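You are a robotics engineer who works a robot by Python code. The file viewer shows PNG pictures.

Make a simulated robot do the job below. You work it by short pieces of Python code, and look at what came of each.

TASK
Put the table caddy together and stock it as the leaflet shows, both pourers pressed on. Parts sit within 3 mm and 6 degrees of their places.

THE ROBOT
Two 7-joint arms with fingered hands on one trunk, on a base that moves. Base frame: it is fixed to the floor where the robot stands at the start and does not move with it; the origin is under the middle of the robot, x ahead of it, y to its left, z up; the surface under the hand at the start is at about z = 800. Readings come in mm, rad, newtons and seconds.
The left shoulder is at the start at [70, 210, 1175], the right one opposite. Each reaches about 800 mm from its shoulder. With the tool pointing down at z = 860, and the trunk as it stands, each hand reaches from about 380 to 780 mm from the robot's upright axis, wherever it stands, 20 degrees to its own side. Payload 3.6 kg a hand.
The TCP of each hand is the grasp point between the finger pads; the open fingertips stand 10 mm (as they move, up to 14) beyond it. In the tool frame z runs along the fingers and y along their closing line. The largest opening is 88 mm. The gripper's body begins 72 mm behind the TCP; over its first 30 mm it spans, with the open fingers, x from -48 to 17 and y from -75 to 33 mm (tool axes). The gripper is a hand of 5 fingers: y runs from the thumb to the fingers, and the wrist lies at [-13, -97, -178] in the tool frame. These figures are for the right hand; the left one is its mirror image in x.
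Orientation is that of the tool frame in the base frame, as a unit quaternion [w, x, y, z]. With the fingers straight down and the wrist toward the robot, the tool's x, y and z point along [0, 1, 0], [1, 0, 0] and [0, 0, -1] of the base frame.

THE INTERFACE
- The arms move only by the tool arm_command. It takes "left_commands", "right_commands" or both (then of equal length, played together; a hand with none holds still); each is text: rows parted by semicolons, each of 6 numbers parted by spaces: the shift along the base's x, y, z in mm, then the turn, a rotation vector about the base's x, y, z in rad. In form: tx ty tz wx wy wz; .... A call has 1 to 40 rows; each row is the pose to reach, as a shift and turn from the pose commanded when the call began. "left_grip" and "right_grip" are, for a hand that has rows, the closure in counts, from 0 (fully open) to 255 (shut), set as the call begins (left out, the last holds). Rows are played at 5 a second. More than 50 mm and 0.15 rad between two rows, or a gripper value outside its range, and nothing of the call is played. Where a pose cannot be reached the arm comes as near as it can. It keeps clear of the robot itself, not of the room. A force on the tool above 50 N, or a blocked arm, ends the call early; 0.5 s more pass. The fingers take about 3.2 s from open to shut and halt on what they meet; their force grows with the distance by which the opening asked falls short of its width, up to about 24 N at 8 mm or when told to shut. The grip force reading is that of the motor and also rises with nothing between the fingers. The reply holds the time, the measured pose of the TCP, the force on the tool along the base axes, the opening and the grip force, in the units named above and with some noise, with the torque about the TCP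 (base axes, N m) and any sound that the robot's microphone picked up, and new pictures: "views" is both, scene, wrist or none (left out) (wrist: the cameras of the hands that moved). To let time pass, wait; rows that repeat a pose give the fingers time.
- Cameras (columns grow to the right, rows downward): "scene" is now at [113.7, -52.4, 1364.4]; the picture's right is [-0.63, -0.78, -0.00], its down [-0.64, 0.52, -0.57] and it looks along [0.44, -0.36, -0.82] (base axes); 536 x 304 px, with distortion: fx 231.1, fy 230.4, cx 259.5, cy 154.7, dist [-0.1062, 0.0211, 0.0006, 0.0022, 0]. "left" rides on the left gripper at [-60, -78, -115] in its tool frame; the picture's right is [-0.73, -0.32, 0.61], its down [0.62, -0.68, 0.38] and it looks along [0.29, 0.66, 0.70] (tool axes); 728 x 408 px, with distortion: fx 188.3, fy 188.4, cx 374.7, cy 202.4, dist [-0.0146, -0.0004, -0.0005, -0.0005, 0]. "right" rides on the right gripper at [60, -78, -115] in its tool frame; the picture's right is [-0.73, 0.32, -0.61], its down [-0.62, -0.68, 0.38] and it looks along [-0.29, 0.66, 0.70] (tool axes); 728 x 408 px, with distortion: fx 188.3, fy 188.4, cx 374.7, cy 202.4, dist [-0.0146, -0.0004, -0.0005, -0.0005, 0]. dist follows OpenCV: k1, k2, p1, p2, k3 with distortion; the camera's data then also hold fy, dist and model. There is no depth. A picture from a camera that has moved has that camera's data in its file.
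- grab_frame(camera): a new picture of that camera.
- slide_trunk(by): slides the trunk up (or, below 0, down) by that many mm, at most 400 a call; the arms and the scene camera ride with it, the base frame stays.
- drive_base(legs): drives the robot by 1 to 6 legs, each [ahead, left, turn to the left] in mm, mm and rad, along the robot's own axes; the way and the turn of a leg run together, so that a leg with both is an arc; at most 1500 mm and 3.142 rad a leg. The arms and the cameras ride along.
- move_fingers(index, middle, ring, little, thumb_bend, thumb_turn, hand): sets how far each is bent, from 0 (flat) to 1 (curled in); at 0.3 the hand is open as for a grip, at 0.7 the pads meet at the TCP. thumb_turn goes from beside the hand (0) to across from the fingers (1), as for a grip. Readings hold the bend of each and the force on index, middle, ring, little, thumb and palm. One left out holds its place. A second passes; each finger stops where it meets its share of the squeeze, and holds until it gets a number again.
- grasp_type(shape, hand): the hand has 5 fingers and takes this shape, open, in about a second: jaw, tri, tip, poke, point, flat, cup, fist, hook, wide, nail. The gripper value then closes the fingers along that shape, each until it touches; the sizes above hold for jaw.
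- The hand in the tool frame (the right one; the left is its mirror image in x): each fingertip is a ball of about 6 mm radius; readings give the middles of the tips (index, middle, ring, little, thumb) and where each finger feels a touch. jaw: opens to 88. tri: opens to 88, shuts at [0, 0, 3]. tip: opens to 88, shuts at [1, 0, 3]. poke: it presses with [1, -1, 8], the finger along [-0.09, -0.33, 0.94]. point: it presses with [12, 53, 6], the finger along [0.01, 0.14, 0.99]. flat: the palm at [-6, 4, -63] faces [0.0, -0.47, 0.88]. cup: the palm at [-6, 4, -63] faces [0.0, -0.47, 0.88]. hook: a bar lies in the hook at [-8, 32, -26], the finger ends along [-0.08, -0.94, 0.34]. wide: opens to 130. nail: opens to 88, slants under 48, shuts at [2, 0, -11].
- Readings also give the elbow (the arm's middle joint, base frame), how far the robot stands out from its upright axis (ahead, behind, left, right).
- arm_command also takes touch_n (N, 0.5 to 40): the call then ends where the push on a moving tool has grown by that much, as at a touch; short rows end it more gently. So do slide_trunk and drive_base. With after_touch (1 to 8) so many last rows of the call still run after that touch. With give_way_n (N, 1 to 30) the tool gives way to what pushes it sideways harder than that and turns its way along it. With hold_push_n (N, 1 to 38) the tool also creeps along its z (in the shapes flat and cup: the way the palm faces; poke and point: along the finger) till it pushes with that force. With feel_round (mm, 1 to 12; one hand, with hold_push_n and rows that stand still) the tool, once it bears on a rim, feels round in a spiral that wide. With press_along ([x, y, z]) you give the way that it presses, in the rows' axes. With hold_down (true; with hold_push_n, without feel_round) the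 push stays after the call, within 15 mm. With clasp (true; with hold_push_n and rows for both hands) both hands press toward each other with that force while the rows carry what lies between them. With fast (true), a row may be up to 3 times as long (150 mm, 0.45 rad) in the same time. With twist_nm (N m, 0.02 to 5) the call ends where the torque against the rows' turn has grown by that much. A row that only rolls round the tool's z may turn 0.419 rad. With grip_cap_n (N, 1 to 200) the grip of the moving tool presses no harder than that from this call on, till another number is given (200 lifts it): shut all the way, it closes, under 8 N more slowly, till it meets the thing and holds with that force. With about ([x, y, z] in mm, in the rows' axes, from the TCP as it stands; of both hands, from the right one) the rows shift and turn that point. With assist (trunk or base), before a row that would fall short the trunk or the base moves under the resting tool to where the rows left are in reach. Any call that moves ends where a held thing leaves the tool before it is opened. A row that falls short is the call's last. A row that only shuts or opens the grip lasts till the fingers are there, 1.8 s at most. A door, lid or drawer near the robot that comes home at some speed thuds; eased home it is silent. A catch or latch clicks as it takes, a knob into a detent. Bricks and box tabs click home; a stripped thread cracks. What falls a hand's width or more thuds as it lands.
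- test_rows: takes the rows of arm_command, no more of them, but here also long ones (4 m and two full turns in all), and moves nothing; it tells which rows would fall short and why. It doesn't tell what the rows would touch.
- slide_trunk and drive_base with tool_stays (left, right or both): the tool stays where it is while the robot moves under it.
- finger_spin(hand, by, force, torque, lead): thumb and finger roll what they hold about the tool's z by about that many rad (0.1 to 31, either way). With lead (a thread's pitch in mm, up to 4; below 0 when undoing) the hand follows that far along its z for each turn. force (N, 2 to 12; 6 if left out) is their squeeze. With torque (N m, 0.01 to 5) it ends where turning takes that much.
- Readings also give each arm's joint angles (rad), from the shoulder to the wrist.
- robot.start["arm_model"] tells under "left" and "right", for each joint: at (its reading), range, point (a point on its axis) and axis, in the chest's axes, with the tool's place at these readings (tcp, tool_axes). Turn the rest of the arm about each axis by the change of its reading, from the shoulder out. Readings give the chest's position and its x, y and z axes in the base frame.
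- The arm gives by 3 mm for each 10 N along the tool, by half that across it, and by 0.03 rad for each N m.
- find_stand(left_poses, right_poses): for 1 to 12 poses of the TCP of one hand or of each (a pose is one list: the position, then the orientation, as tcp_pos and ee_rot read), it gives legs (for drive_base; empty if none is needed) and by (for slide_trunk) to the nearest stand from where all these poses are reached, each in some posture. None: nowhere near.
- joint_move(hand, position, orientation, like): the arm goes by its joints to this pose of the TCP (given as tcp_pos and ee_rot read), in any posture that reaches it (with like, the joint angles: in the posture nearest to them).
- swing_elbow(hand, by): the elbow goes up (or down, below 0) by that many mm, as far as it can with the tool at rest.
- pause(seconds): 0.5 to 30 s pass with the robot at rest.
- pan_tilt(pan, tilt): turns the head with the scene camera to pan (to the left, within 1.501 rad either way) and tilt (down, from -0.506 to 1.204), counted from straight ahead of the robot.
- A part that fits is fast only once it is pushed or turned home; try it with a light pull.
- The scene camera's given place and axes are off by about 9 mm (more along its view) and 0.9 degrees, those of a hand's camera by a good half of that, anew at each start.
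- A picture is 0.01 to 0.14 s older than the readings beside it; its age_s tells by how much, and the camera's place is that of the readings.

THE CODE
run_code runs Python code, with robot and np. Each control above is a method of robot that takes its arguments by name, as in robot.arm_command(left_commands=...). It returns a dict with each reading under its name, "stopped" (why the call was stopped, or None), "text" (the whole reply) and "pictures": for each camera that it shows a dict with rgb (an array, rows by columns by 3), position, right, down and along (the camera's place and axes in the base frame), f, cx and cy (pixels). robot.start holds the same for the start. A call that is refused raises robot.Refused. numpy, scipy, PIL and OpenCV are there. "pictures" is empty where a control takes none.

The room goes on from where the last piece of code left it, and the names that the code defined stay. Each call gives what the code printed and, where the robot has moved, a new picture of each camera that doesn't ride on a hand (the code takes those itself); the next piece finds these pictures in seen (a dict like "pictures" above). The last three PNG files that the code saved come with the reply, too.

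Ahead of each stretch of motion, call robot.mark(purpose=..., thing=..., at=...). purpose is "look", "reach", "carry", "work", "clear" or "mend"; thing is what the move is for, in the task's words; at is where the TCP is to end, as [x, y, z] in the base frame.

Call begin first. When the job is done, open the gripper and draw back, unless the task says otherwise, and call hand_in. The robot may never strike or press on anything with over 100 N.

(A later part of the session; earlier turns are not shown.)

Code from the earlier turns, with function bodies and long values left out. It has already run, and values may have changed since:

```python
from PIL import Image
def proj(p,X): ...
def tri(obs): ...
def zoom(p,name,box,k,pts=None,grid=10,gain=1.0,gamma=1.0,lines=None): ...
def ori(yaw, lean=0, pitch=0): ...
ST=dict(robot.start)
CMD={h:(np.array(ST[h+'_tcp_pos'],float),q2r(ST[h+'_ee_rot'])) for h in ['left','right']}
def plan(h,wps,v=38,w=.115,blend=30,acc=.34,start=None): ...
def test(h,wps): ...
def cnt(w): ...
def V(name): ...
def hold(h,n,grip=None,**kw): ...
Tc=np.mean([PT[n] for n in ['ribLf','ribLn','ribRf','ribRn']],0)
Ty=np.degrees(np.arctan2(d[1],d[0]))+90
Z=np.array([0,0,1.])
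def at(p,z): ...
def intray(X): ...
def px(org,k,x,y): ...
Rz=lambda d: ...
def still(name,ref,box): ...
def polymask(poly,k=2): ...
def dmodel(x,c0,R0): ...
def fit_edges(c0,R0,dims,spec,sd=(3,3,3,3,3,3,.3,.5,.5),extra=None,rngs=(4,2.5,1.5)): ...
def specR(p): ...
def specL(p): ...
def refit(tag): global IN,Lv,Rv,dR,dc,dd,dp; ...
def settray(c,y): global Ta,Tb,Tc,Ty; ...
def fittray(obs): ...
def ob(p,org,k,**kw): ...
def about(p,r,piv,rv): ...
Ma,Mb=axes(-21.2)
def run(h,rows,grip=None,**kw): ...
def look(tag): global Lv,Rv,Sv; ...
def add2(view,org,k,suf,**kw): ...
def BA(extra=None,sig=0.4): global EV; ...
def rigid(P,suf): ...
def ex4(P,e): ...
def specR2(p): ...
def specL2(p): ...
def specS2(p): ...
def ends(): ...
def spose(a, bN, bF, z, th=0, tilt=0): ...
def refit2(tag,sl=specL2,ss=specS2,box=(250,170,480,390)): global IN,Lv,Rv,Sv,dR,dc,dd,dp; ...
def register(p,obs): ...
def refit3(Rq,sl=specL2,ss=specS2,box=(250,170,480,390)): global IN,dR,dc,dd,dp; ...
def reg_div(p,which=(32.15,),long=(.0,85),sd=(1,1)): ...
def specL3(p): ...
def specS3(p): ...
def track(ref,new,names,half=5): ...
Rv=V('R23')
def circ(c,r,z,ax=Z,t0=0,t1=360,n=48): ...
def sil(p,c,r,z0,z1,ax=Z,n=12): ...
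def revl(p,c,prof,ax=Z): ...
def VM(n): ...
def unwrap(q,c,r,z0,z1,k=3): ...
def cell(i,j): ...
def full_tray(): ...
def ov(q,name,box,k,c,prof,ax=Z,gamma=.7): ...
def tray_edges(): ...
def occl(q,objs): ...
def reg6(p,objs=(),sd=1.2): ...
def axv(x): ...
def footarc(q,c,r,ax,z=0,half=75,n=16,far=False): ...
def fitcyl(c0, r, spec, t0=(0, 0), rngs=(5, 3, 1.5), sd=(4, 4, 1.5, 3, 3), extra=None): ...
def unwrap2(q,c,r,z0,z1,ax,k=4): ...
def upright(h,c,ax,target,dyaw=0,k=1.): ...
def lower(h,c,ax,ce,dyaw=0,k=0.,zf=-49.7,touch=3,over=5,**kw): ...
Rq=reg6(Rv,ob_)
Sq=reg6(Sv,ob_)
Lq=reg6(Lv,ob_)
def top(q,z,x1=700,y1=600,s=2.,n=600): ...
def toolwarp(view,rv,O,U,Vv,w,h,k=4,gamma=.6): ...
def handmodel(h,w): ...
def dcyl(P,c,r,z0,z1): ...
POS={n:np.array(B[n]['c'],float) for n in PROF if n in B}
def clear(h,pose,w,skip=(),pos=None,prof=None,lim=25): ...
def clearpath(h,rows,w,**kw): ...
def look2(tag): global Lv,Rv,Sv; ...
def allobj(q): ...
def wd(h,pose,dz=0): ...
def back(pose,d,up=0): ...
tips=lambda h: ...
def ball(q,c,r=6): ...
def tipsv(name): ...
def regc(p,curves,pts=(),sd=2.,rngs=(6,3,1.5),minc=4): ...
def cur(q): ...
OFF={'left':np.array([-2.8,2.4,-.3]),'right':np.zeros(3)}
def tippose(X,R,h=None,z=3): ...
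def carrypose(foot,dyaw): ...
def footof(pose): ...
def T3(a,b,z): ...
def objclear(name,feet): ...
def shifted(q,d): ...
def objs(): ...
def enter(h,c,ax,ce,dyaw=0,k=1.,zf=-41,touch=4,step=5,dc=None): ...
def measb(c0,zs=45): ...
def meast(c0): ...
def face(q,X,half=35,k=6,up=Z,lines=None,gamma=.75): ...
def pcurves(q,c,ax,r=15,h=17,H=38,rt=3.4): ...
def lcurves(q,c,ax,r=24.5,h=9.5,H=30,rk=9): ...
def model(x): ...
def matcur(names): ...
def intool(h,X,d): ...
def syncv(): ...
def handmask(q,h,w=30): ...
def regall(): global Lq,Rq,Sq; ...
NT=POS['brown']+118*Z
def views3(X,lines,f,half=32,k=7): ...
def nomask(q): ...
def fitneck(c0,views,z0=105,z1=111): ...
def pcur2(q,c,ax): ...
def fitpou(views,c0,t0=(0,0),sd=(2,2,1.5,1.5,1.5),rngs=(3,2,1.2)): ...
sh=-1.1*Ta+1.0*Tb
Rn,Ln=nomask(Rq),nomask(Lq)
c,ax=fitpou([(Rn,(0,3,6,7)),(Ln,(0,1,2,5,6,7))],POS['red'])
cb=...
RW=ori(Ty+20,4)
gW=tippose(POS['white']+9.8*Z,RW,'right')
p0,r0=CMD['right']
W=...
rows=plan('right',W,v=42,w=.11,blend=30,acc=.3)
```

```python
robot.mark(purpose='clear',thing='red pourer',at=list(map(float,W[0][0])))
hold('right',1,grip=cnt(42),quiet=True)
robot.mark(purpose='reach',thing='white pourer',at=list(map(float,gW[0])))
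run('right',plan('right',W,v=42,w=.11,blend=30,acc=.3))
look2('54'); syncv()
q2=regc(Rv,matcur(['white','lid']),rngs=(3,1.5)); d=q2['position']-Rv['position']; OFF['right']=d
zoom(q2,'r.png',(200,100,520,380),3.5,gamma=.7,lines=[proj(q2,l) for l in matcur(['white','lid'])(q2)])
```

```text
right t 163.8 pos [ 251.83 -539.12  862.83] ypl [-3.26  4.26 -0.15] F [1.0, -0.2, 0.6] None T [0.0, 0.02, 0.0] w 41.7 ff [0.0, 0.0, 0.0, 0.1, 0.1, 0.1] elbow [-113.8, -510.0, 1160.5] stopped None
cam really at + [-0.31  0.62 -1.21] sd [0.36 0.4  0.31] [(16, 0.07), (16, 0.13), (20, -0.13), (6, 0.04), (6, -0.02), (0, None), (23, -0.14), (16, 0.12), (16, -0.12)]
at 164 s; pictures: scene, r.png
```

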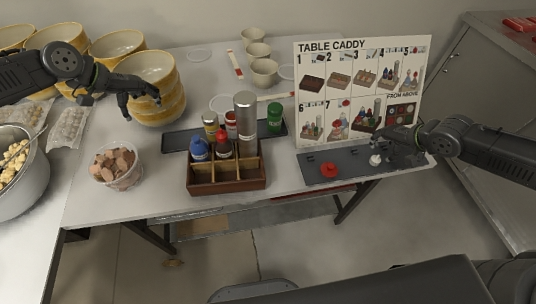

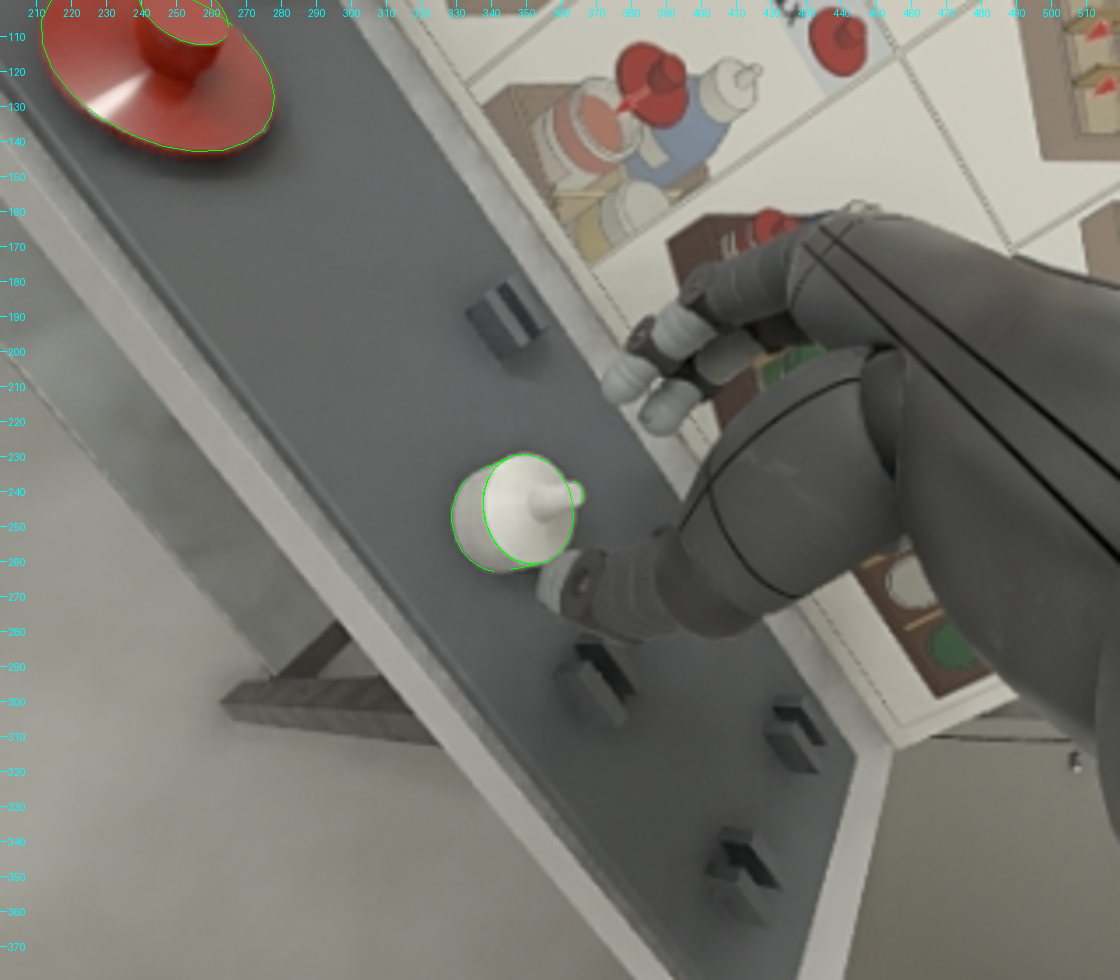

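```python
g=tippose(POS['white']+9.6*Z,RW,'right'); print(g[0]-CMD['right'][0])
run('right',plan('right',[back(g,0,14),g],v=18,acc=.4,blend=10))
look2('55'); syncv()
q2=regc(Rv,matcur(['white','lid']),rngs=(3,1.5)); d=q2['position']-Rv['position']
e=intool('right',POS['white']+9.6*Z,d); print('skirt middle in tool',e)
assert abs(e[0])<1.8 and abs(e[1])<2.5 and abs(e[2]-3)<2.2
hold('right',1,grip=255,grip_cap_n=15)
look2('56'); syncv(); print(ST['right_fingertips'],ST['right_touch'])
q2=nomask(shifted(Rv,d))
c,ax=fitpou([(q2,(0,1,2,3,6,7))],POS['white'],sd=(2,2,.3,1.5,1.5)); print(c-POS['white'])
zoom(q2,'r.png',(280,160,460,320),6,gamma=.7,lines=[proj(q2,l) for l in pcur2(q2,c,ax)])
```

```text
[  0.28  -0.13 -42.72]
right t 165.1 pos [ 251.3  -538.56  817.14] ypl [-3.29  3.63 -0.04] F [0.6, -0.2, 0.3] None T [-0.02, 0.0, -0.04] w 41.7 ff [0.1, 0.0, 0.0, 0.1, 0.1, 0.1] elbow [-91.6, -519.5, 1158.6] stopped None
cam really at + [0.28 0.8  0.85] sd [0.32 0.38 0.34] [(14, 0.22), (2, 0.07), (2, 0.07), (3, 0.21), (0, None), (0, None), (22, -0.11), (16, 0.05), (16, -0.08)]
skirt middle in tool [-0.93  0.27  2.16]
right t 167.0 pos [ 251.53 -538.71  817.2 ] ypl [-3.29  3.66 -0.02] F [-0.2, 0.0, 0.5] [-0.01, 0.17, 0.39] T [-0.01, -0.04, 0.01] w 22.7 ff [4.4, 6.3, 0.0, 0.0, 10.7, 0.1] elbow [-91.6, -519.5, 1158.6] stopped None
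[[7.0, 16.5, 3.0], [-7.8, 17.8, 3.9], [-20.7, -6.3, -50.6], [-29.8, -6.5, -56.2], [-0.4, -17.7, 1.8]] [[6.2, 13.2, 2.5], [-7.0, 14.0, 3.0], None, None, [-0.4, -14.1, 2.5]]
pourer [ -22.48 -432.67  -49.61] tilt [ 0.79 -0.5 ] sd [0.35 0.31 0.29 0.71 0.72] [(14, 0.04), (16, 0.06), (15, -0.02), (6, -0.04), (6, -0.22), (5, 0.28)]
[ 1.53 -0.48  0.01]
at 167 s; pictures: scene, r.png
```

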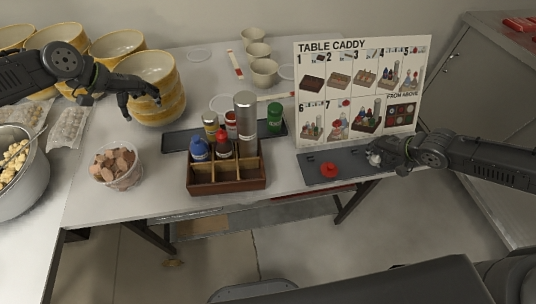

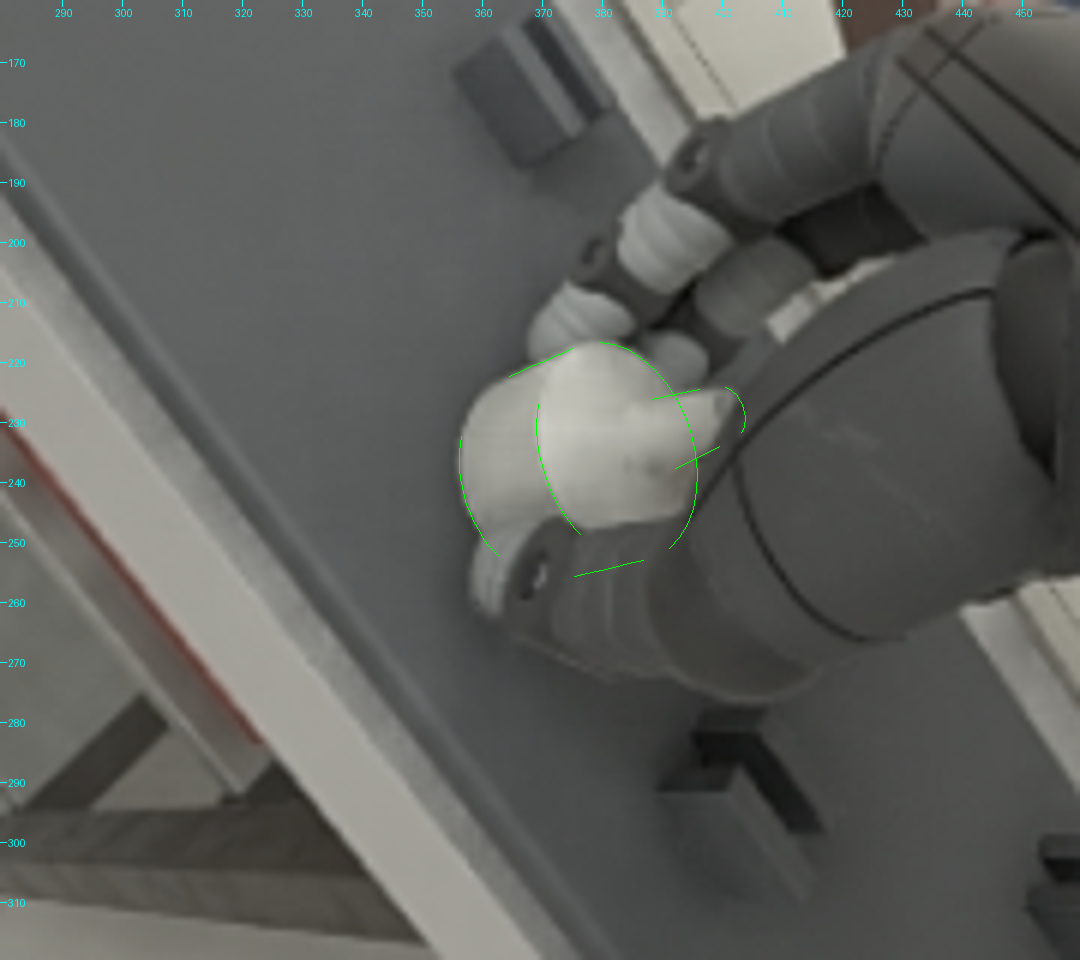

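```python
p0,r0=CMD['right']; ptrue=p0+d; c0=c.copy(); d=np.array([.4,0,-1.0]); OFF['right']=d
nb=intray(POS['blue'])
W=[carrypose(c0+50*Z,0),carrypose(T3(-35,-280,900),5),carrypose(T3(-70,-100,935),4),carrypose(T3(-50,25,942),0),carrypose(T3(nb[0]-8,nb[1],942),0),carrypose(T3(nb[0],nb[1],932),0)]
rows=plan('right',W,v=42,w=.11,blend=36,acc=.25)
cp=clearpath('right',[(p+d,r) for p,r in rows],24,skip=['white']); oc=objclear('white',[footof(p) for p in rows])
print(len(rows),cp,oc,min(wd('right',p) for p in rows))
def handgap(pl,pr):
    A,ra,_=handmodel('left',ST['left_grip_width']); B_,rb,_=handmodel('right',ST['right_grip_width']); A=pl[0]+pl[1].apply(A); B_=pr[0]+pr[1].apply(B_)
    return (np.linalg.norm(A[:,None]-B_[None],axis=2)-ra[:,None]-rb[None]).min()
print('hands',min(handgap(CMD['left'],p) for p in rows))
assert min(v[0] for k,v in {**cp,**oc}.items() if k!='blue')>10
robot.mark(purpose='carry',thing='white pourer',at=list(map(float,carrypose(T3(nb[0],nb[1],924),0)[0])))
run('right',rows)
look2('57'); syncv(); POS['white']=footof(CMD['right']); regall(); Rn,Ln=nomask(Rq),nomask(Lq)
NT=POS['blue']+118*Z
cn=fitneck(POS['blue'],[Rn,Ln])
cb,ab=fitcyl(POS['blue'],25,[(Ln,'sil',55,78),(Rn,'sil',50,78),(nomask(Sq),'sil',55,78)],rngs=(2,1.5),sd=(3,3,.2,.05,.05))
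c,ax=fitpou([(Rn,(0,1,2,3,6,7)),(Ln,(0,1,2,5,6,7))],POS['white'])
views3(NT+10*Z,lambda q:pcur2(q,c,ax)+revl(q,cn,[(10,104,118)]),'a.png')
```

```text
18 {'h1': (19.0, 'index', 0), 'blue': (11.2, 'index', 17)} {'blue': (7.8, 17)} 254.7776522729004
hands 69.1594677555652
right t 171.8 pos [ 499.94 -103.75  946.39] ypl [-3.66  3.9  -0.02] F [-0.4, -0.7, -0.1] None T [0.02, 0.01, -0.04] w 21.3 ff [6.0, 8.2, 0.0, 0.1, 13.7, 0.0] elbow [266.5, -339.3, 1229.8] stopped None
reg [-0.48  0.5   0.06] px [-0.76  0.14] n 48
reg [-0.01  0.07  0.  ] px [-0.07 -0.01] n 51
reg [ 0.48  0.35 -0.1 ] px [0.13 0.67] n 39
reg [ 0.05 -0.    0.02] px [-0.04  0.07] n 40
reg [ 0.14 -0.25  0.13] px [-0.09  0.16] n 40
left off [-1.37  1.56 -1.11] right off [ 0.93  0.35 -1.09]
neck [ 31.19  66.32 -49.7 ] 9.681559987957403 [0.2  0.32 0.16] [(4, 0.05), (8, 0.03), (8, -0.25), (8, 0.09)]
foot [ 31.62  65.   -49.7 ] tilt [ 0. -0.] sd [0.19 0.23 0.2  0.05 0.05] [(12, 0.35), (12, -0.23), (12, 0.0), (12, -0.39), (12, 0.26), (12, -0.24)]
pourer [31.06 65.06 79.06] tilt [0.34 1.22] sd [0.22 0.25 0.17 0.52 0.53] [(13, 0.08), (15, 0.07), (12, 0.0), (6, 0.11), (6, -0.1), (6, -0.04), (16, 0.06), (7, 0.03), (15, -0.04), (16, 0.11), (6, -0.18), (6, 0.01)]
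at 172 s; pictures: scene, a.png
```

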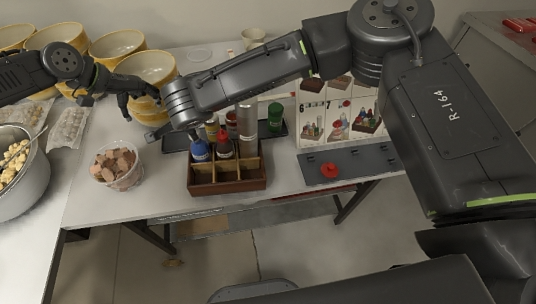

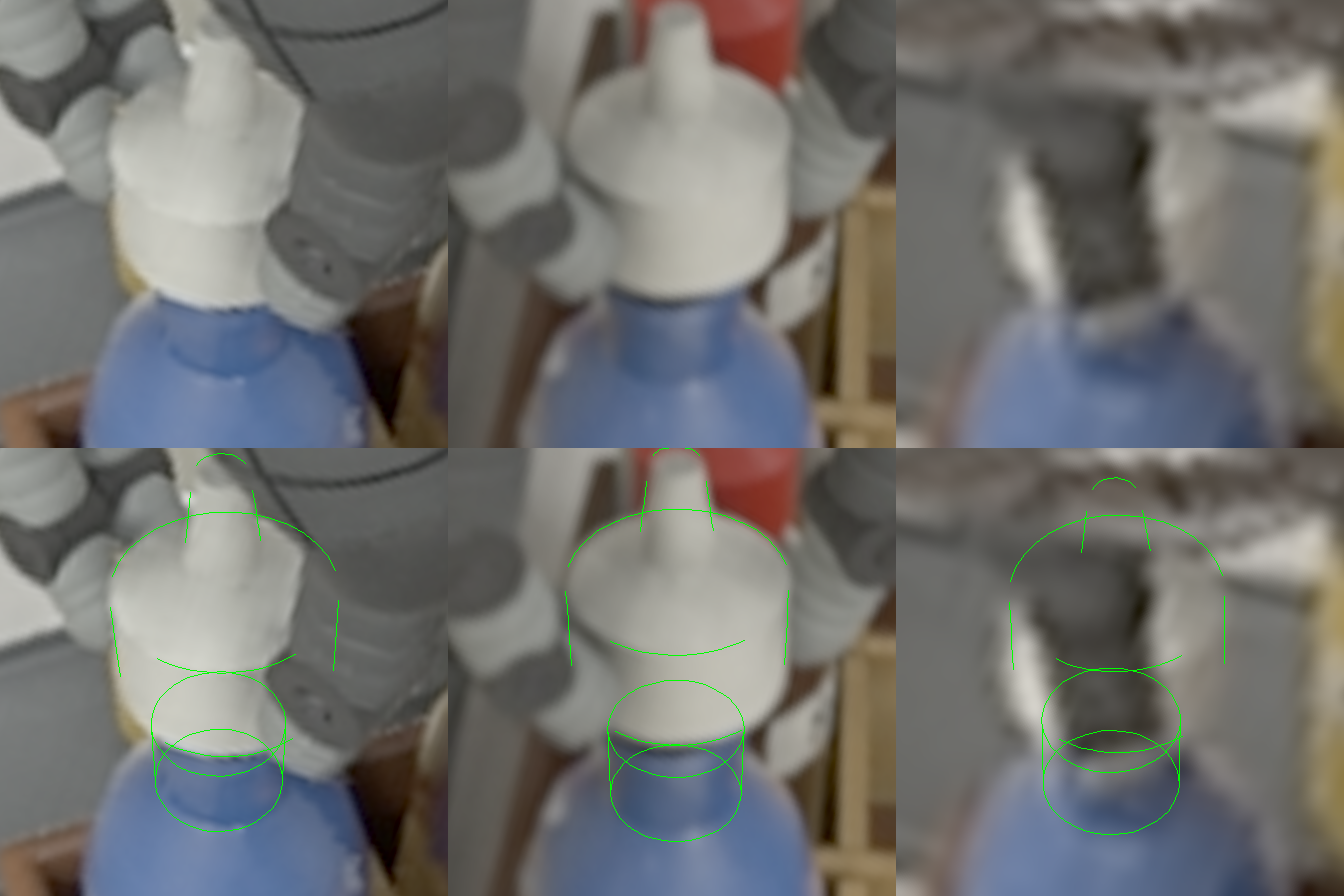

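```python
POS['blue']=cb
syncv(); p0,r0=CMD['right']; sh=.5*Ta-.1*Tb; cprev=c.copy()
robot.mark(purpose='work',thing='white pourer',at=list(map(float,p0+sh-22*Z)))
rows=[(p0+sh-z*Z,r0) for z in list(np.arange(2,21,2))+list(np.arange(21,28.1,1))]
r=run('right',rows,touch_n=9); print('went',CMD['right'][0]-p0)
look2('58'); syncv(); POS['white']=cprev+CMD['right'][0]-p0+.7*Z; regall(); Rn,Ln=nomask(Rq),nomask(Lq)
c,ax=fitpou([(Rn,(0,1,2,3,6,7)),(Ln,(0,1,2,5,6,7))],POS['white'])
cb,ab=fitcyl(POS['blue'],25,[(Ln,'sil',55,78),(Rn,'sil',50,78),(nomask(Sq),'sil',55,78)],rngs=(2,1.5),sd=(3,3,.2,.05,.05))
views3(NT,lambda q:pcur2(q,c,ax)+revl(q,cb,[(25,60,78)]),'a.png',half=36,k=6.5)
```

```text
right t 176.0 pos [ 501.85 -103.82  924.47] ypl [-3.58  3.94 -0.06] F [0.1, -0.8, 1.7] None T [-0.03, 0.01, 0.01] w 21.6 ff [6.4, 8.9, 0.0, 0.1, 15.1, 0.1] elbow [271.4, -334.7, 1216.7] stopped stopped in row 18 (right hand): the force on the tool changed by as much as was asked; the commanded pose now lies on the row's line, as far along as the tool got
   >> heard: snap
   >> stopped in row 18 (right hand): the force on the tool changed by as much as was asked; the commanded pose now lies on the row's line, as far along as the tool got
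went [  1.91  -0.07 -21.91]
reg [-0.35  0.44 -0.06] px [-0.59 -0.  ] n 37
reg [-0.02  0.05  0.  ] px [-0.06  0.  ] n 39
reg [-0.51  0.24  0.02] px [ 0.41 -0.57] n 36
reg [0.01 0.01 0.04] px [-0.01 -0.02] n 36
reg [ 0.15 -0.22  0.14] px [-0.07  0.17] n 39
left off [-1.24  1.48 -1.23] right off [-0.1   0.25 -0.94]
pourer [31.83 64.82 57.78] tilt [-0.23  0.49] sd [0.22 0.25 0.18 0.53 0.52] [(14, -0.05), (13, -0.06), (13, -0.02), (6, 0.11), (6, -0.05), (6, -0.05), (16, 0.09), (13, 0.07), (15, -0.08), (16, 0.09), (5, 0.06), (6, 0.06)]
foot [ 31.48  65.25 -49.7 ] tilt [0. 0.] sd [0.19 0.22 0.2  0.05 0.05] [(12, 0.39), (12, -0.22), (12, 0.03), (12, -0.26), (12, 0.36), (12, -0.26)]
at 176 s; pictures: scene, a.png
```

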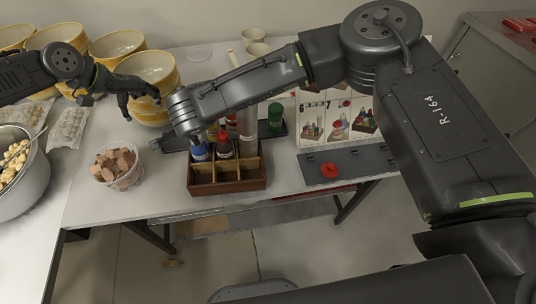

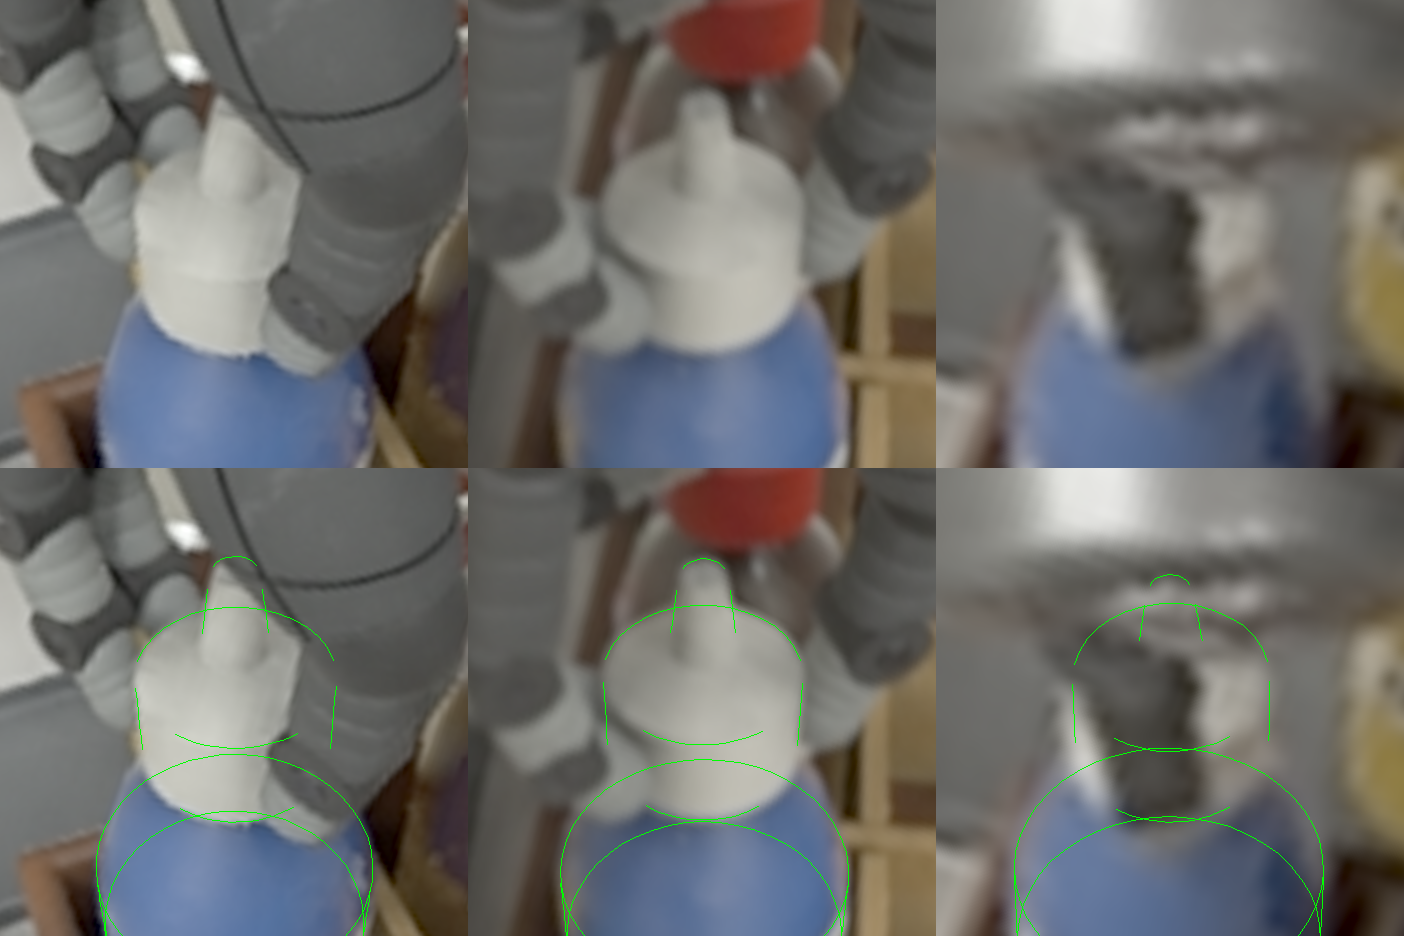

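```python
syncv(); p0,r0=CMD['right']
rows=[(p0+z*Z,r0) for z in (1.3,2.6,3.8,3.8,3.8,3.8)]
r=run('right',rows); print('went',CMD['right'][0]-p0)
look2('59'); syncv(); POS['white']=c+.5*Z; regall(); Rn,Ln=nomask(Rq),nomask(Lq)
c,ax=fitpou([(Rn,(0,1,2,3,6,7)),(Ln,(0,1,2,5,6,7))],POS['white'])
cb,ab=fitcyl(POS['blue'],25,[(Ln,'sil',55,78),(Rn,'sil',50,78),(nomask(Sq),'sil',55,78)],rngs=(2,1.5),sd=(3,3,.2,.05,.05))
Image.fromarray(np.vstack([unwrap2(q,cb,25,45,85,Z,k=4) for q in (Rq,Lq,Sq)])).save('u.png')
zoom(V('L39'),'l.png',(380,0,530,170),6,gamma=.7); zoom(V('L32'),'r.png',(460,80,630,250),6,gamma=.7)
```

```text
right t 177.3 pos [ 500.3  -104.3   927.46] ypl [-3.66  3.88  0.06] F [-0.2, -0.5, -2.8] [0.13, -0.22, -2.16] T [-0.02, 0.01, 0.05] w 21.0 ff [5.4, 8.7, 0.0, 0.1, 14.1, 0.1] elbow [268.3, -336.3, 1216.1] stopped None
went [-1.55 -0.48  2.99]
reg [-0.41  0.45 -0.03] px [-0.65  0.05] n 37
reg [-0.02  0.07 -0.02] px [-0.07 -0.04] n 39
reg [ 0.17  0.23 -0.32] px [0.33 0.32] n 36
reg [ 0.01 -0.02 -0.03] px [ 0.01 -0.01] n 36
reg [ 0.14 -0.24  0.13] px [-0.08  0.16] n 41
left off [-1.3   1.51 -1.22] right off [ 0.58  0.2  -1.35]
pourer [31.88 63.59 58.9 ] tilt [-0.23  0.11] sd [0.23 0.25 0.18 0.54 0.52] [(14, 0.02), (14, 0.07), (13, -0.07), (6, 0.15), (6, -0.03), (6, -0.21), (16, 0.08), (9, 0.07), (16, -0.06), (16, 0.08), (4, -0.01), (6, -0.01)]
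foot [ 31.55  64.41 -49.7 ] tilt [ 0. -0.] sd [0.18 0.22 0.2  0.05 0.05] [(12, 0.39), (12, -0.19), (12, 0.03), (12, -0.28), (12, 0.26), (12, -0.37)]
at 177 s; pictures: scene, u.png, l.png, r.png
```

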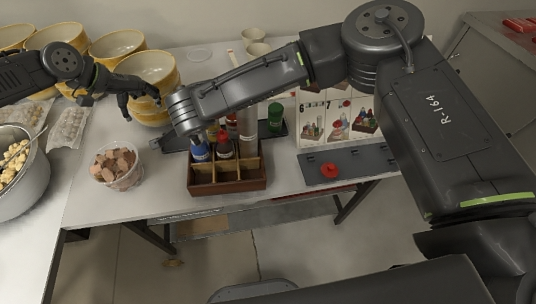

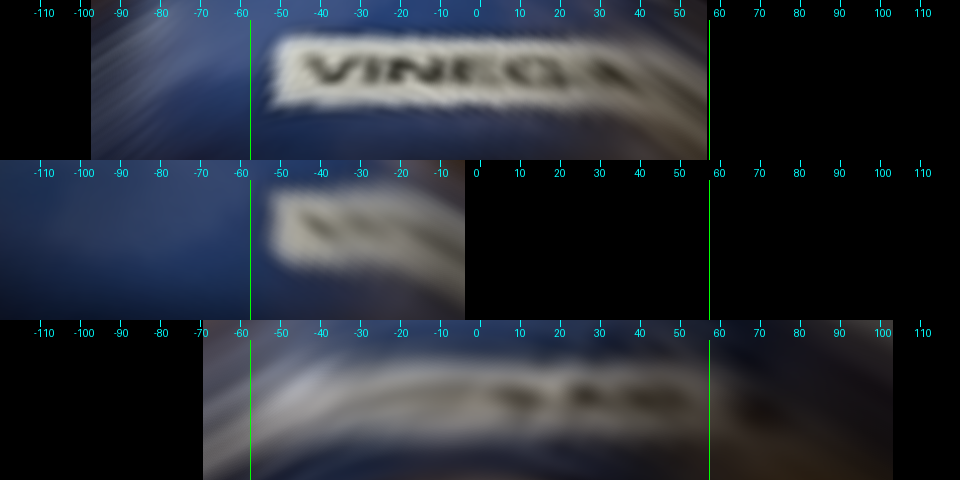

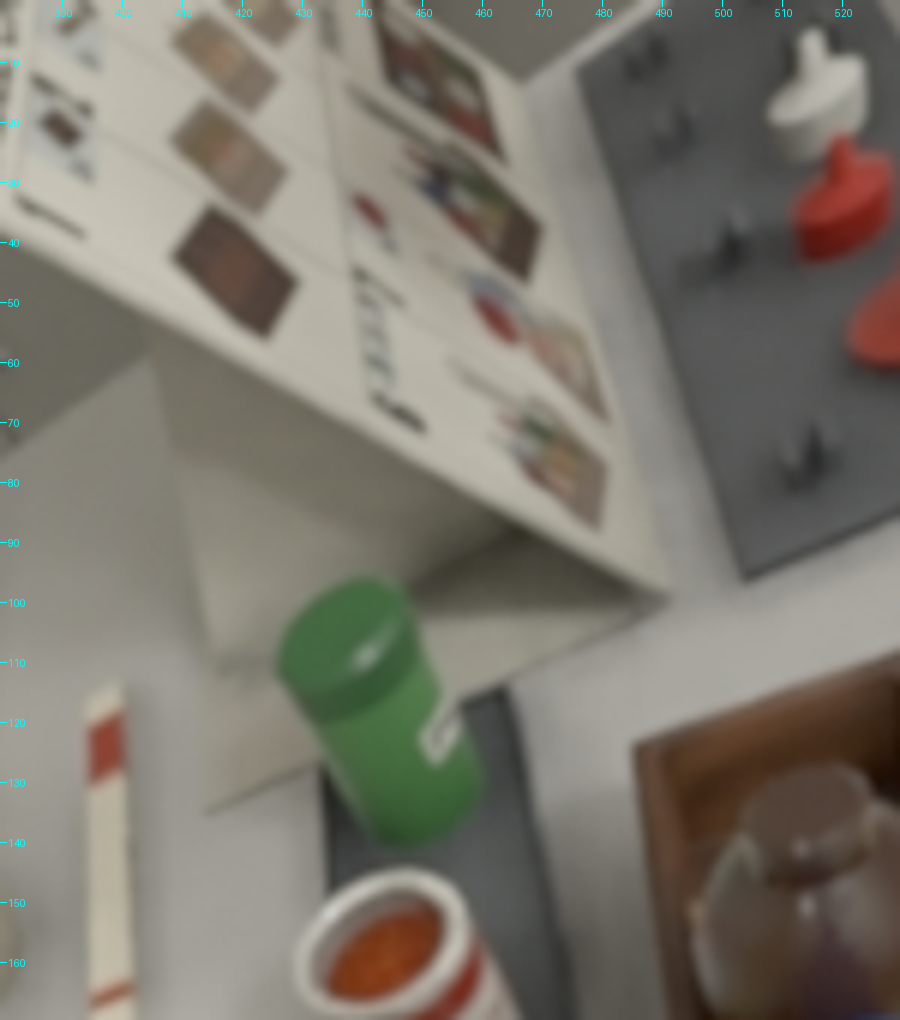

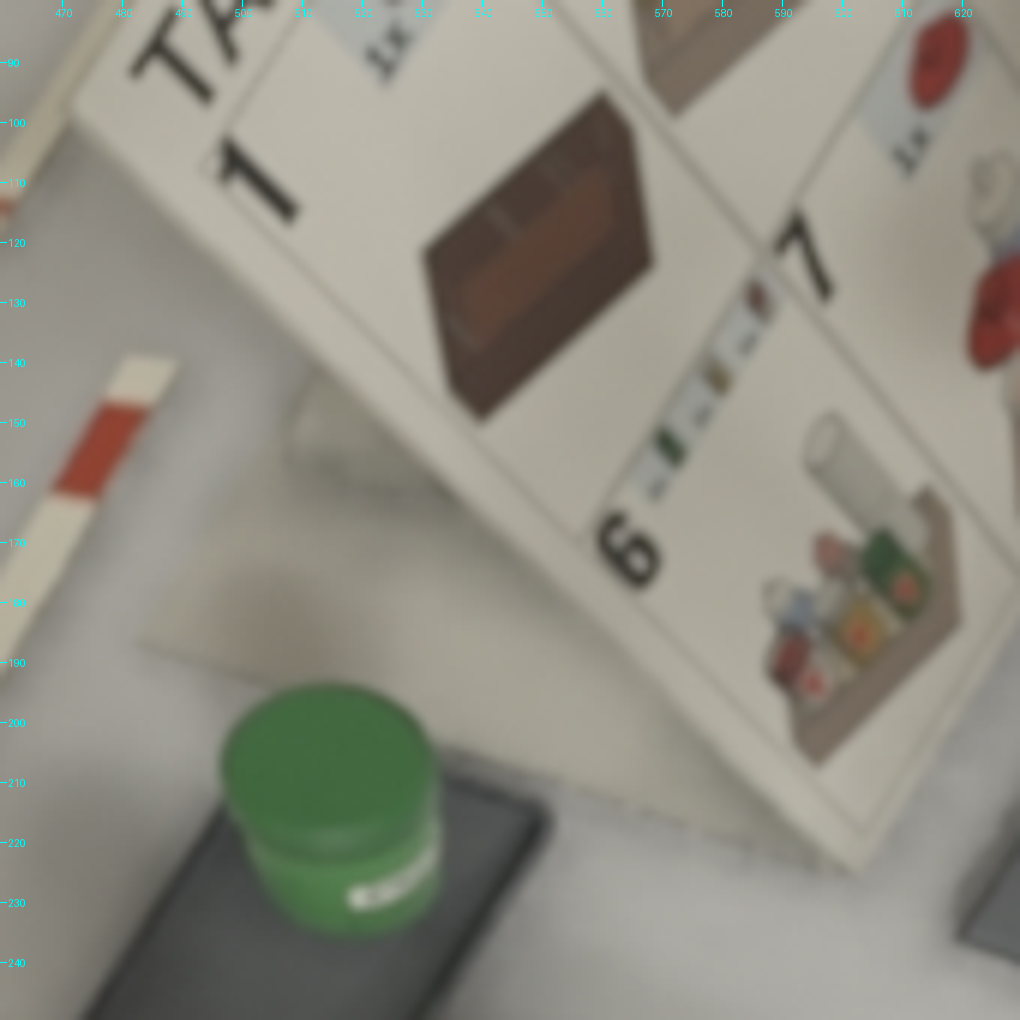

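```python
syncv(); p0,r0=CMD['right']; piv=at(c,p0[2])-(Rq['position']-Rv['position']); piv[2]=p0[2]
def tw(a,dz,s): p,r=about(p0,r0,piv,np.radians([0,0,a])); return (p+dz*Z+s*(.4*Ta+.3*Tb),r)
rows=[tw(-1.5,.5,.3),tw(-3.6,.5,.7),tw(-5.3,.2,1),tw(-5.3,-.9,1),tw(-5.3,-2.2,1),tw(-5.3,-2.2,1),tw(-5.3,-2.2,1)]
r=run('right',rows); print('went',CMD['right'][0]-p0)
look2('60'); syncv(); POS['white']=c-1*Z; regall(); Rn,Ln=nomask(Rq),nomask(Lq)
c,ax=fitpou([(Rn,(0,1,2,3,6,7)),(Ln,(0,1,2,5,6,7))],POS['white'])
cb,ab=fitcyl(POS['blue'],25,[(Ln,'sil',55,78),(Rn,'sil',50,78),(nomask(Sq),'sil',55,78)],rngs=(2,1.5),sd=(3,3,.2,.05,.05))
Image.fromarray(np.vstack([unwrap2(q,cb,25,45,85,Z,k=4) for q in (Rq,Lq,Sq)])).save('u.png')
POS['blue']=cb; POS['white']=cb+107.3*Z
print(tri([(V('L32'),px((460,80),6,855,872)),(V('L39'),px((380,0),6,672,595)),(V('R32'),px((0,0),2,665,464)),(V('S32'),px((0,0),3,890,444))]))
print(tri([(V('L32'),px((460,80),6,66,112)),(V('S32'),px((0,0),3,881,129))]))
```

```text
right t 178.9 pos [ 499.7  -103.87  925.02] ypl [-8.87  3.97 -0.2 ] F [-0.6, -0.5, -1.8] [0.19, -0.35, -1.73] T [0.03, -0.01, 0.02] w 21.1 ff [6.2, 8.5, 0.0, 0.1, 14.5, 0.1] elbow [273.1, -329.9, 1215.3] stopped None
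went [-0.6   0.43 -2.44]
reg [-0.4   0.45 -0.09] px [-0.65 -0.  ] n 36
reg [-0.02  0.05 -0.02] px [-0.06 -0.03] n 38
reg [1.22 0.35 0.23] px [-0.23  1.53] n 42
reg [0.1  0.01 0.04] px [-0.06  0.14] n 39
reg [ 0.14 -0.25  0.12] px [-0.09  0.16] n 41
left off [-1.29  1.49 -1.28] right off [ 1.72  0.36 -0.73]
pourer [31.71 64.89 57.79] tilt [-0.2   0.84] sd [0.22 0.25 0.2  0.53 0.52] [(15, -0.04), (15, 0.06), (12, 0.01), (6, 0.07), (6, -0.11), (6, 0.14), (16, 0.08), (9, 0.07), (14, -0.06), (16, 0.08), (4, -0.02), (6, 0.04)]
foot [ 31.01  65.41 -49.7 ] tilt [ 0. -0.] sd [0.18 0.24 0.2  0.05 0.05] [(12, 0.55), (12, -0.18), (12, 0.13), (12, -0.22), (12, 0.36), (12, -0.26)]
(array([ 411.25, -369.73,  803.36]), [0.5, 0.4, 0.6, 1.0])
(array([ 557.2 , -425.84, 1057.29]), [0.0, 0.0])
at 179 s; pictures: scene, u.png
```

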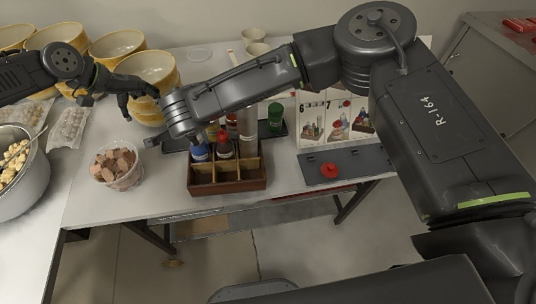

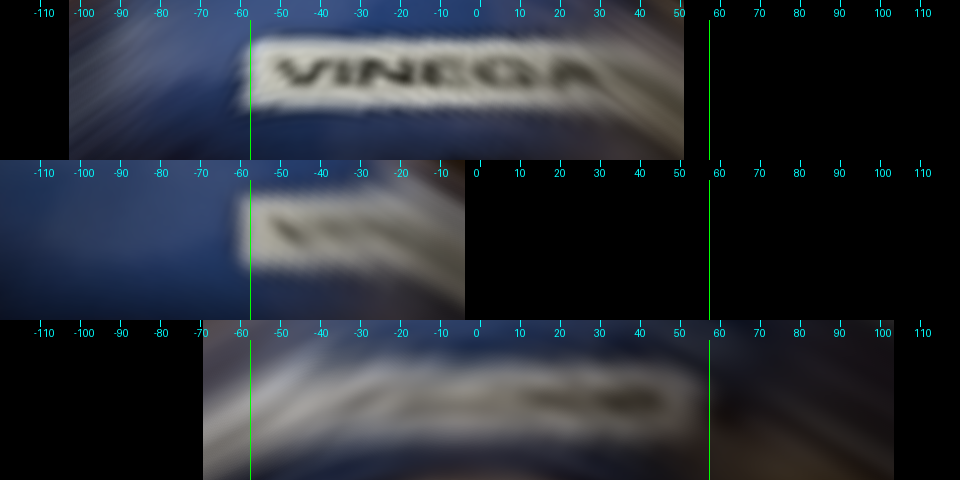

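```python
syncv(); p0,r0=CMD['right']; sh=1.2*Ta-.9*Tb
rows=[(p0+z*Z+s*sh,r0) for z,s in ((.8,.4),(.8,1),(.3,1),(-.5,1),(-1.1,1),(-1.1,1),(-1.1,1))]
r=run('right',rows); print('went',CMD['right'][0]-p0)
look2('61'); syncv(); POS['white']=c+sh; regall(); Rn,Ln=nomask(Rq),nomask(Lq)
c,ax=fitpou([(Rn,(0,1,2,3,6,7)),(Ln,(0,1,2,5,6,7))],POS['white'])
cb,ab=fitcyl(POS['blue']+sh,25,[(Ln,'sil',55,78),(Rn,'sil',50,78),(nomask(Sq),'sil',55,78)],rngs=(2,1.5),sd=(3,3,.2,.05,.05))
POS['blue']=cb; POS['white']=cb+107.3*Z
LF0=np.array([411.25,-369.73,803.4]); LFu=np.array([557.2,-425.84,1057.3])-LF0; LFh=np.linalg.norm(LFu); LFu/=LFh; LFr=-Mb; LFn=np.cross(LFr,LFu)
def dleaf(X):
    D=X-LF0; return np.linalg.norm(np.maximum(np.c_[abs(D@LFu-LFh/2)-LFh/2,abs(D@LFr-210)-210,abs(D@LFn)-2],0),axis=1)
_clear0=clear
def clear(h,pose,w,skip=(),pos=None,prof=None,lim=25):
    o=_clear0(h,pose,w,skip,pos,prof,lim); P,Rr,N=handmodel(h,w); d=dleaf(pose[0]+pose[1].apply(P))-Rr; i=d.argmin()
    if d[i]<lim: o['leaflet']=(round(float(d[i]),1),str(N[i]))
    return o
res=[]
for h,rys in (('right',range(-90,91,15)),('left',range(-135,31,15))):
  for ry in rys:
    for lean in range(-40,41,10):
      for pitch in (-10,0,10,20):
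        R_=ori(Ty+ry,lean,pitch)
        a=clear(h,tippose(POS['green']+76*Z,Rz(4.5)*R_),58,skip=['green']); b=clear(h,tippose(cell(-1,-1)+(76-49.7)*Z,R_),54,skip=['green'])
        m=min([25]+[v[0] for v in list(a.values())+list(b.values())])
        if m>6: res.append((h,ry,lean,pitch,m,a,b))
import itertools
for k,g_ in itertools.groupby(res,key=lambda r:r[:2]):
    g_=sorted(g_,key=lambda r:-(min(r[4],12)-.1*abs(r[2])-.25*abs(r[3])))
    for r in g_[:2]: print(r)
```

```text
right t 180.5 pos [ 500.42 -105.19  925.54] ypl [-8.87  3.93 -0.15] F [-0.3, 0.9, 2.8] [0.06, 0.42, 1.04] T [0.03, 0.02, 0.0] w 20.9 ff [6.1, 8.4, 0.0, 0.0, 14.9, 0.0] elbow [275.8, -330.4, 1215.2] stopped None
went [ 0.72 -1.32  0.51]
reg [-0.36  0.44 -0.11] px [-0.61 -0.04] n 34
reg [-0.02  0.06 -0.02] px [-0.07 -0.03] n 35
reg [ 0.96  0.41 -0.13] px [0.12 1.29] n 40
reg [0.03 0.02 0.01] px [-0.    0.04] n 37
reg [ 0.14 -0.26  0.14] px [-0.1   0.17] n 41
left off [-1.25  1.5  -1.3 ] right off [ 1.38  0.43 -1.13]
pourer [32.66 64.01 57.92] tilt [-0.14  0.28] sd [0.23 0.26 0.2  0.55 0.52] [(14, 0.02), (15, 0.06), (12, -0.08), (6, 0.04), (6, -0.1), (6, -0.05), (16, -0.05), (9, -0.08), (15, -0.06), (16, 0.1), (6, -0.05), (6, 0.01)]
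foot [ 31.46  64.98 -49.7 ] tilt [ 0. -0.] sd [0.19 0.25 0.2  0.05 0.05] [(12, 0.56), (12, -0.22), (12, 0.12), (12, -0.22), (12, 0.23), (12, -0.45)]
('right', -90, 0, 0, 7.1, {'tube': (23.5, 'wrist'), 'leaflet': (7.1, 'middle')}, {'tube': (17.9, 'palm'), 'tray': (19.8, 'index')})
('right', -90, 0, 10, 9.3, {'tube': (23.2, 'wrist'), 'leaflet': (9.3, 'middle')}, {'tube': (18.3, 'palm'), 'white': (24.2, 'cam'), 'tray': (15.1, 'thumb')})
('right', 30, 40, 20, 9.5, {'leaflet': (21.6, 'thumb')}, {'tube': (9.5, 'middle'), 'tray': (11.9, 'thumb')})
('right', 30, 30, 20, 7.6, {'leaflet': (21.2, 'thumb')}, {'tube': (7.6, 'middle'), 'tray': (10.8, 'thumb')})
('right', 45, 30, 10, 11.6, {'leaflet': (15.3, 'thumb')}, {'tube': (11.6, 'middle'), 'tray': (15.7, 'thumb')})
('right', 45, 30, 0, 8.7, {'leaflet': (19.8, 'thumb')}, {'brown': (22.1, 'middle'), 'tube': (8.7, 'middle'), 'red': (23.8, 'middle'), 'tray': (16.0, 'index')})
('right', 60, 30, 0, 11.6, {'leaflet': (11.6, 'thumb')}, {'brown': (24.6, 'middle'), 'tube': (15.0, 'little'), 'tray': (16.0, 'index')})
('right', 60, 40, 0, 12.7, {'leaflet': (12.7, 'thumb')}, {'tube': (17.8, 'middle'), 'tray': (15.0, 'index')})
('right', 75, 20, 0, 7.9, {'leaflet': (7.9, 'thumb')}, {'tube': (9.5, 'little'), 'tray': (17.2, 'index')})
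('right', 75, 30, -10, 10.7, {'leaflet': (10.7, 'thumb')}, {'tube': (19.2, 'little'), 'tray': (11.1, 'index')})
('right', 90, 20, -10, 10.9, {'leaflet': (10.9, 'thumb')}, {'tube': (14.7, 'little'), 'tray': (11.9, 'index')})
('right', 90, 30, -10, 9.5, {'leaflet': (9.5, 'thumb')}, {'tray': (11.1, 'index')})
('left', -135, -30, 0, 15.4, {'leaflet': (17.0, 'middle')}, {'brown': (20.2, 'thumb'), 'tube': (15.4, 'thumb'), 'tray': (16.0, 'index')})
('left', -135, -40, 0, 15.0, {'leaflet': (18.7, 'middle')}, {'brown': (20.4, 'thumb'), 'tube': (15.6, 'thumb'), 'tray': (15.0, 'index')})
('left', -120, -30, 10, 15.6, {'leaflet': (15.6, 'middle')}, {'brown': (21.5, 'thumb'), 'tube': (19.7, 'little'), 'tray': (15.7, 'thumb')})
('left', -120, -40, 10, 16.2, {'brown': (21.6, 'cam'), 'tube': (24.5, 'cam'), 'chilli': (24.0, 'cam'), 'red': (17.7, 'cam'), 'leaflet': (16.9, 'middle')}, {'brown': (22.2, 'thumb'), 'tube': (20.5, 'thumb'), 'tray': (16.2, 'thumb')})
('left', -105, -20, 20, 10.1, {'brown': (24.4, 'cam'), 'tube': (16.1, 'cam'), 'red': (18.4, 'cam'), 'leaflet': (16.3, 'middle')}, {'brown': (24.0, 'thumb'), 'tube': (10.7, 'little'), 'tray': (10.1, 'thumb')})
('left', -105, -30, 20, 6.7, {'brown': (10.8, 'cam'), 'tube': (10.2, 'cam'), 'red': (6.7, 'cam'), 'leaflet': (16.7, 'middle')}, {'brown': (24.4, 'thumb'), 'tube': (21.6, 'little'), 'tray': (10.8, 'thumb')})
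('left', 30, 40, 20, 9.5, {'tube': (18.9, 'palm'), 'leaflet': (21.6, 'thumb')}, {'tube': (9.5, 'index'), 'tray': (11.9, 'thumb')})
('left', 30, 30, 20, 7.6, {'leaflet': (21.2, 'thumb')}, {'tube': (7.6, 'index'), 'tray': (10.8, 'thumb')})
at 180 s; pictures: scene
```

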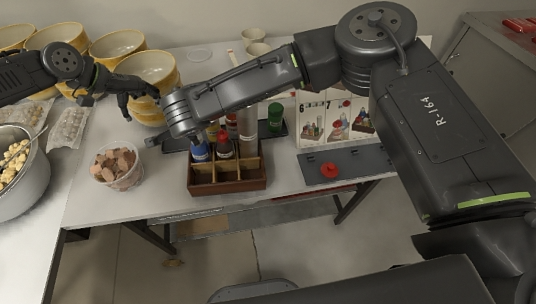

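```python
syncv(); p0,r0=CMD['right']
robot.mark(purpose='mend',thing='vinegar bottle',at=list(map(float,p0)))
r=run('right',[(p0+z*Z,r0) for z in (1.6,3.2)]); print('went',CMD['right'][0]-p0)
def measblue(tag,dz):
    global c,ax,cb,Rn,Ln
    look2(tag); syncv(); POS['white']=c+dz*Z; regall(); Rn,Ln=nomask(Rq),nomask(Lq)
    c,ax=fitpou([(Rn,(0,1,2,3,6,7)),(Ln,(0,1,2,5,6,7))],POS['white'])
    cb,ab=fitcyl(at(POS['blue'],c[2]-107.4),25,[(Ln,'sil',55,78),(Rn,'sil',50,78),(nomask(Sq),'sil',55,78)],rngs=(2,1.5),sd=(3,3,.2,.05,.05))
    a=intray(c)[:2]+[-.18,.23]; b=intray(cb)[:2]+[.17,-.2]; print('top',a,'mid',b,'foot',b+(b-a)*1.3)
measblue('62',2.5)
```

```text
right t 181.1 pos [ 500.67 -105.27  926.63] ypl [-8.84  3.94 -0.25] F [-0.4, 0.6, -1.6] None T [0.01, 0.03, 0.0] w 21.3 ff [5.4, 8.9, 0.0, 0.0, 14.1, 0.1] elbow [274.0, -331.6, 1214.9] stopped None
went [ 0.25 -0.08  1.09]
reg [-0.5   0.46 -0.07] px [-0.75  0.07] n 34
reg [-0.03  0.04  0.  ] px [-0.07  0.02] n 38
reg [ 0.89  0.27 -0.  ] px [-0.04  1.13] n 41
reg [0.04 0.02 0.04] px [-0.03  0.05] n 38
reg [ 0.14 -0.25  0.13] px [-0.09  0.17] n 41
left off [-1.41  1.49 -1.24] right off [ 1.33  0.29 -0.96]
pourer [32.82 63.3  59.36] tilt [0.27 1.16] sd [0.23 0.26 0.21 0.54 0.53] [(15, 0.07), (11, 0.17), (14, 0.1), (6, 0.05), (6, -0.2), (5, 0.24), (16, 0.08), (10, 0.05), (15, -0.08), (16, 0.11), (6, -0.08), (5, 0.05)]
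foot [ 31.52  63.5  -48.04] tilt [ 0. -0.] sd [0.19 0.24 0.2  0.05 0.05] [(12, 0.43), (12, -0.29), (12, -0.09), (12, -0.02), (12, 0.17), (12, -0.27)]
top [32.64 63.53] mid [31.69 63.3 ] foot [30.46 62.99]
at 182 s; pictures: scene
```

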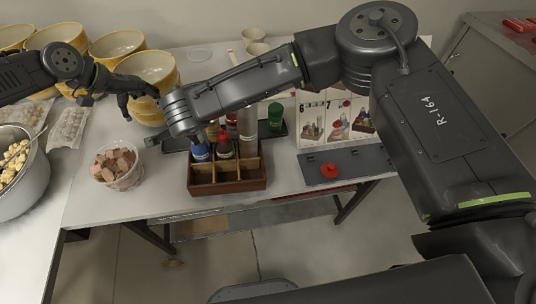

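```python
syncv(); p0,r0=CMD['right']; f0=T3(30.7,63.1,Tc[2]-48.1); t=upright('right',f0,axv([.9,.1]),at(cell(1,1),f0[2]))
rows=[((p0+t[0])/2+.3*Z,t[1]),(t[0]+.3*Z,t[1]),(t[0],t[1]),(t[0]-1*Z,t[1]),(t[0]-2*Z,t[1]),(t[0]-2.8*Z,t[1])]
r=run('right',rows); print('went',CMD['right'][0]-p0,t[0]-p0)
measblue('63',-1.5); print(ST['right_wrist_force'])
```

```text
right t 183.2 pos [ 501.05 -103.41  924.96] ypl [-8.9   3.8   0.78] F [0.8, 0.9, 1.1] None T [-0.02, 0.02, 0.03] w 21.2 ff [5.7, 9.0, 0.1, 0.1, 14.1, 0.0] elbow [273.5, -330.1, 1211.7] stopped None
went [ 0.39  1.86 -1.67] [ 0.06  1.06 -0.  ]
reg [-0.42  0.44 -0.09] px [-0.67  0.01] n 36
reg [-0.01  0.04 -0.01] px [-0.04 -0.02] n 37
reg [ 0.84 -0.07  0.1 ] px [-0.36  1.  ] n 40
reg [ 0.02 -0.01 -0.  ] px [-0.02  0.01] n 38
reg [ 0.14 -0.26  0.13] px [-0.1   0.17] n 41
left off [-1.3   1.47 -1.27] right off [ 1.26 -0.09 -0.9 ]
pourer [32.68 64.93 58.04] tilt [-0.31  0.57] sd [0.23 0.26 0.21 0.56 0.53] [(14, 0.05), (8, 0.19), (13, -0.05), (6, 0.1), (6, -0.19), (4, 0.19), (16, -0.07), (10, 0.05), (15, -0.05), (16, 0.1), (4, -0.13), (4, -0.06)]
foot [ 32.1   65.71 -49.36] tilt [-0. -0.] sd [0.18 0.24 0.2  0.05 0.05] [(12, 0.43), (12, -0.12), (12, 0.16), (12, -0.17), (12, 0.35), (12, -0.34)]
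top [32.5  65.16] mid [32.27 65.51] foot [31.98 65.95]
[0.8, 0.9, 1.1]
at 183 s; pictures: scene
```

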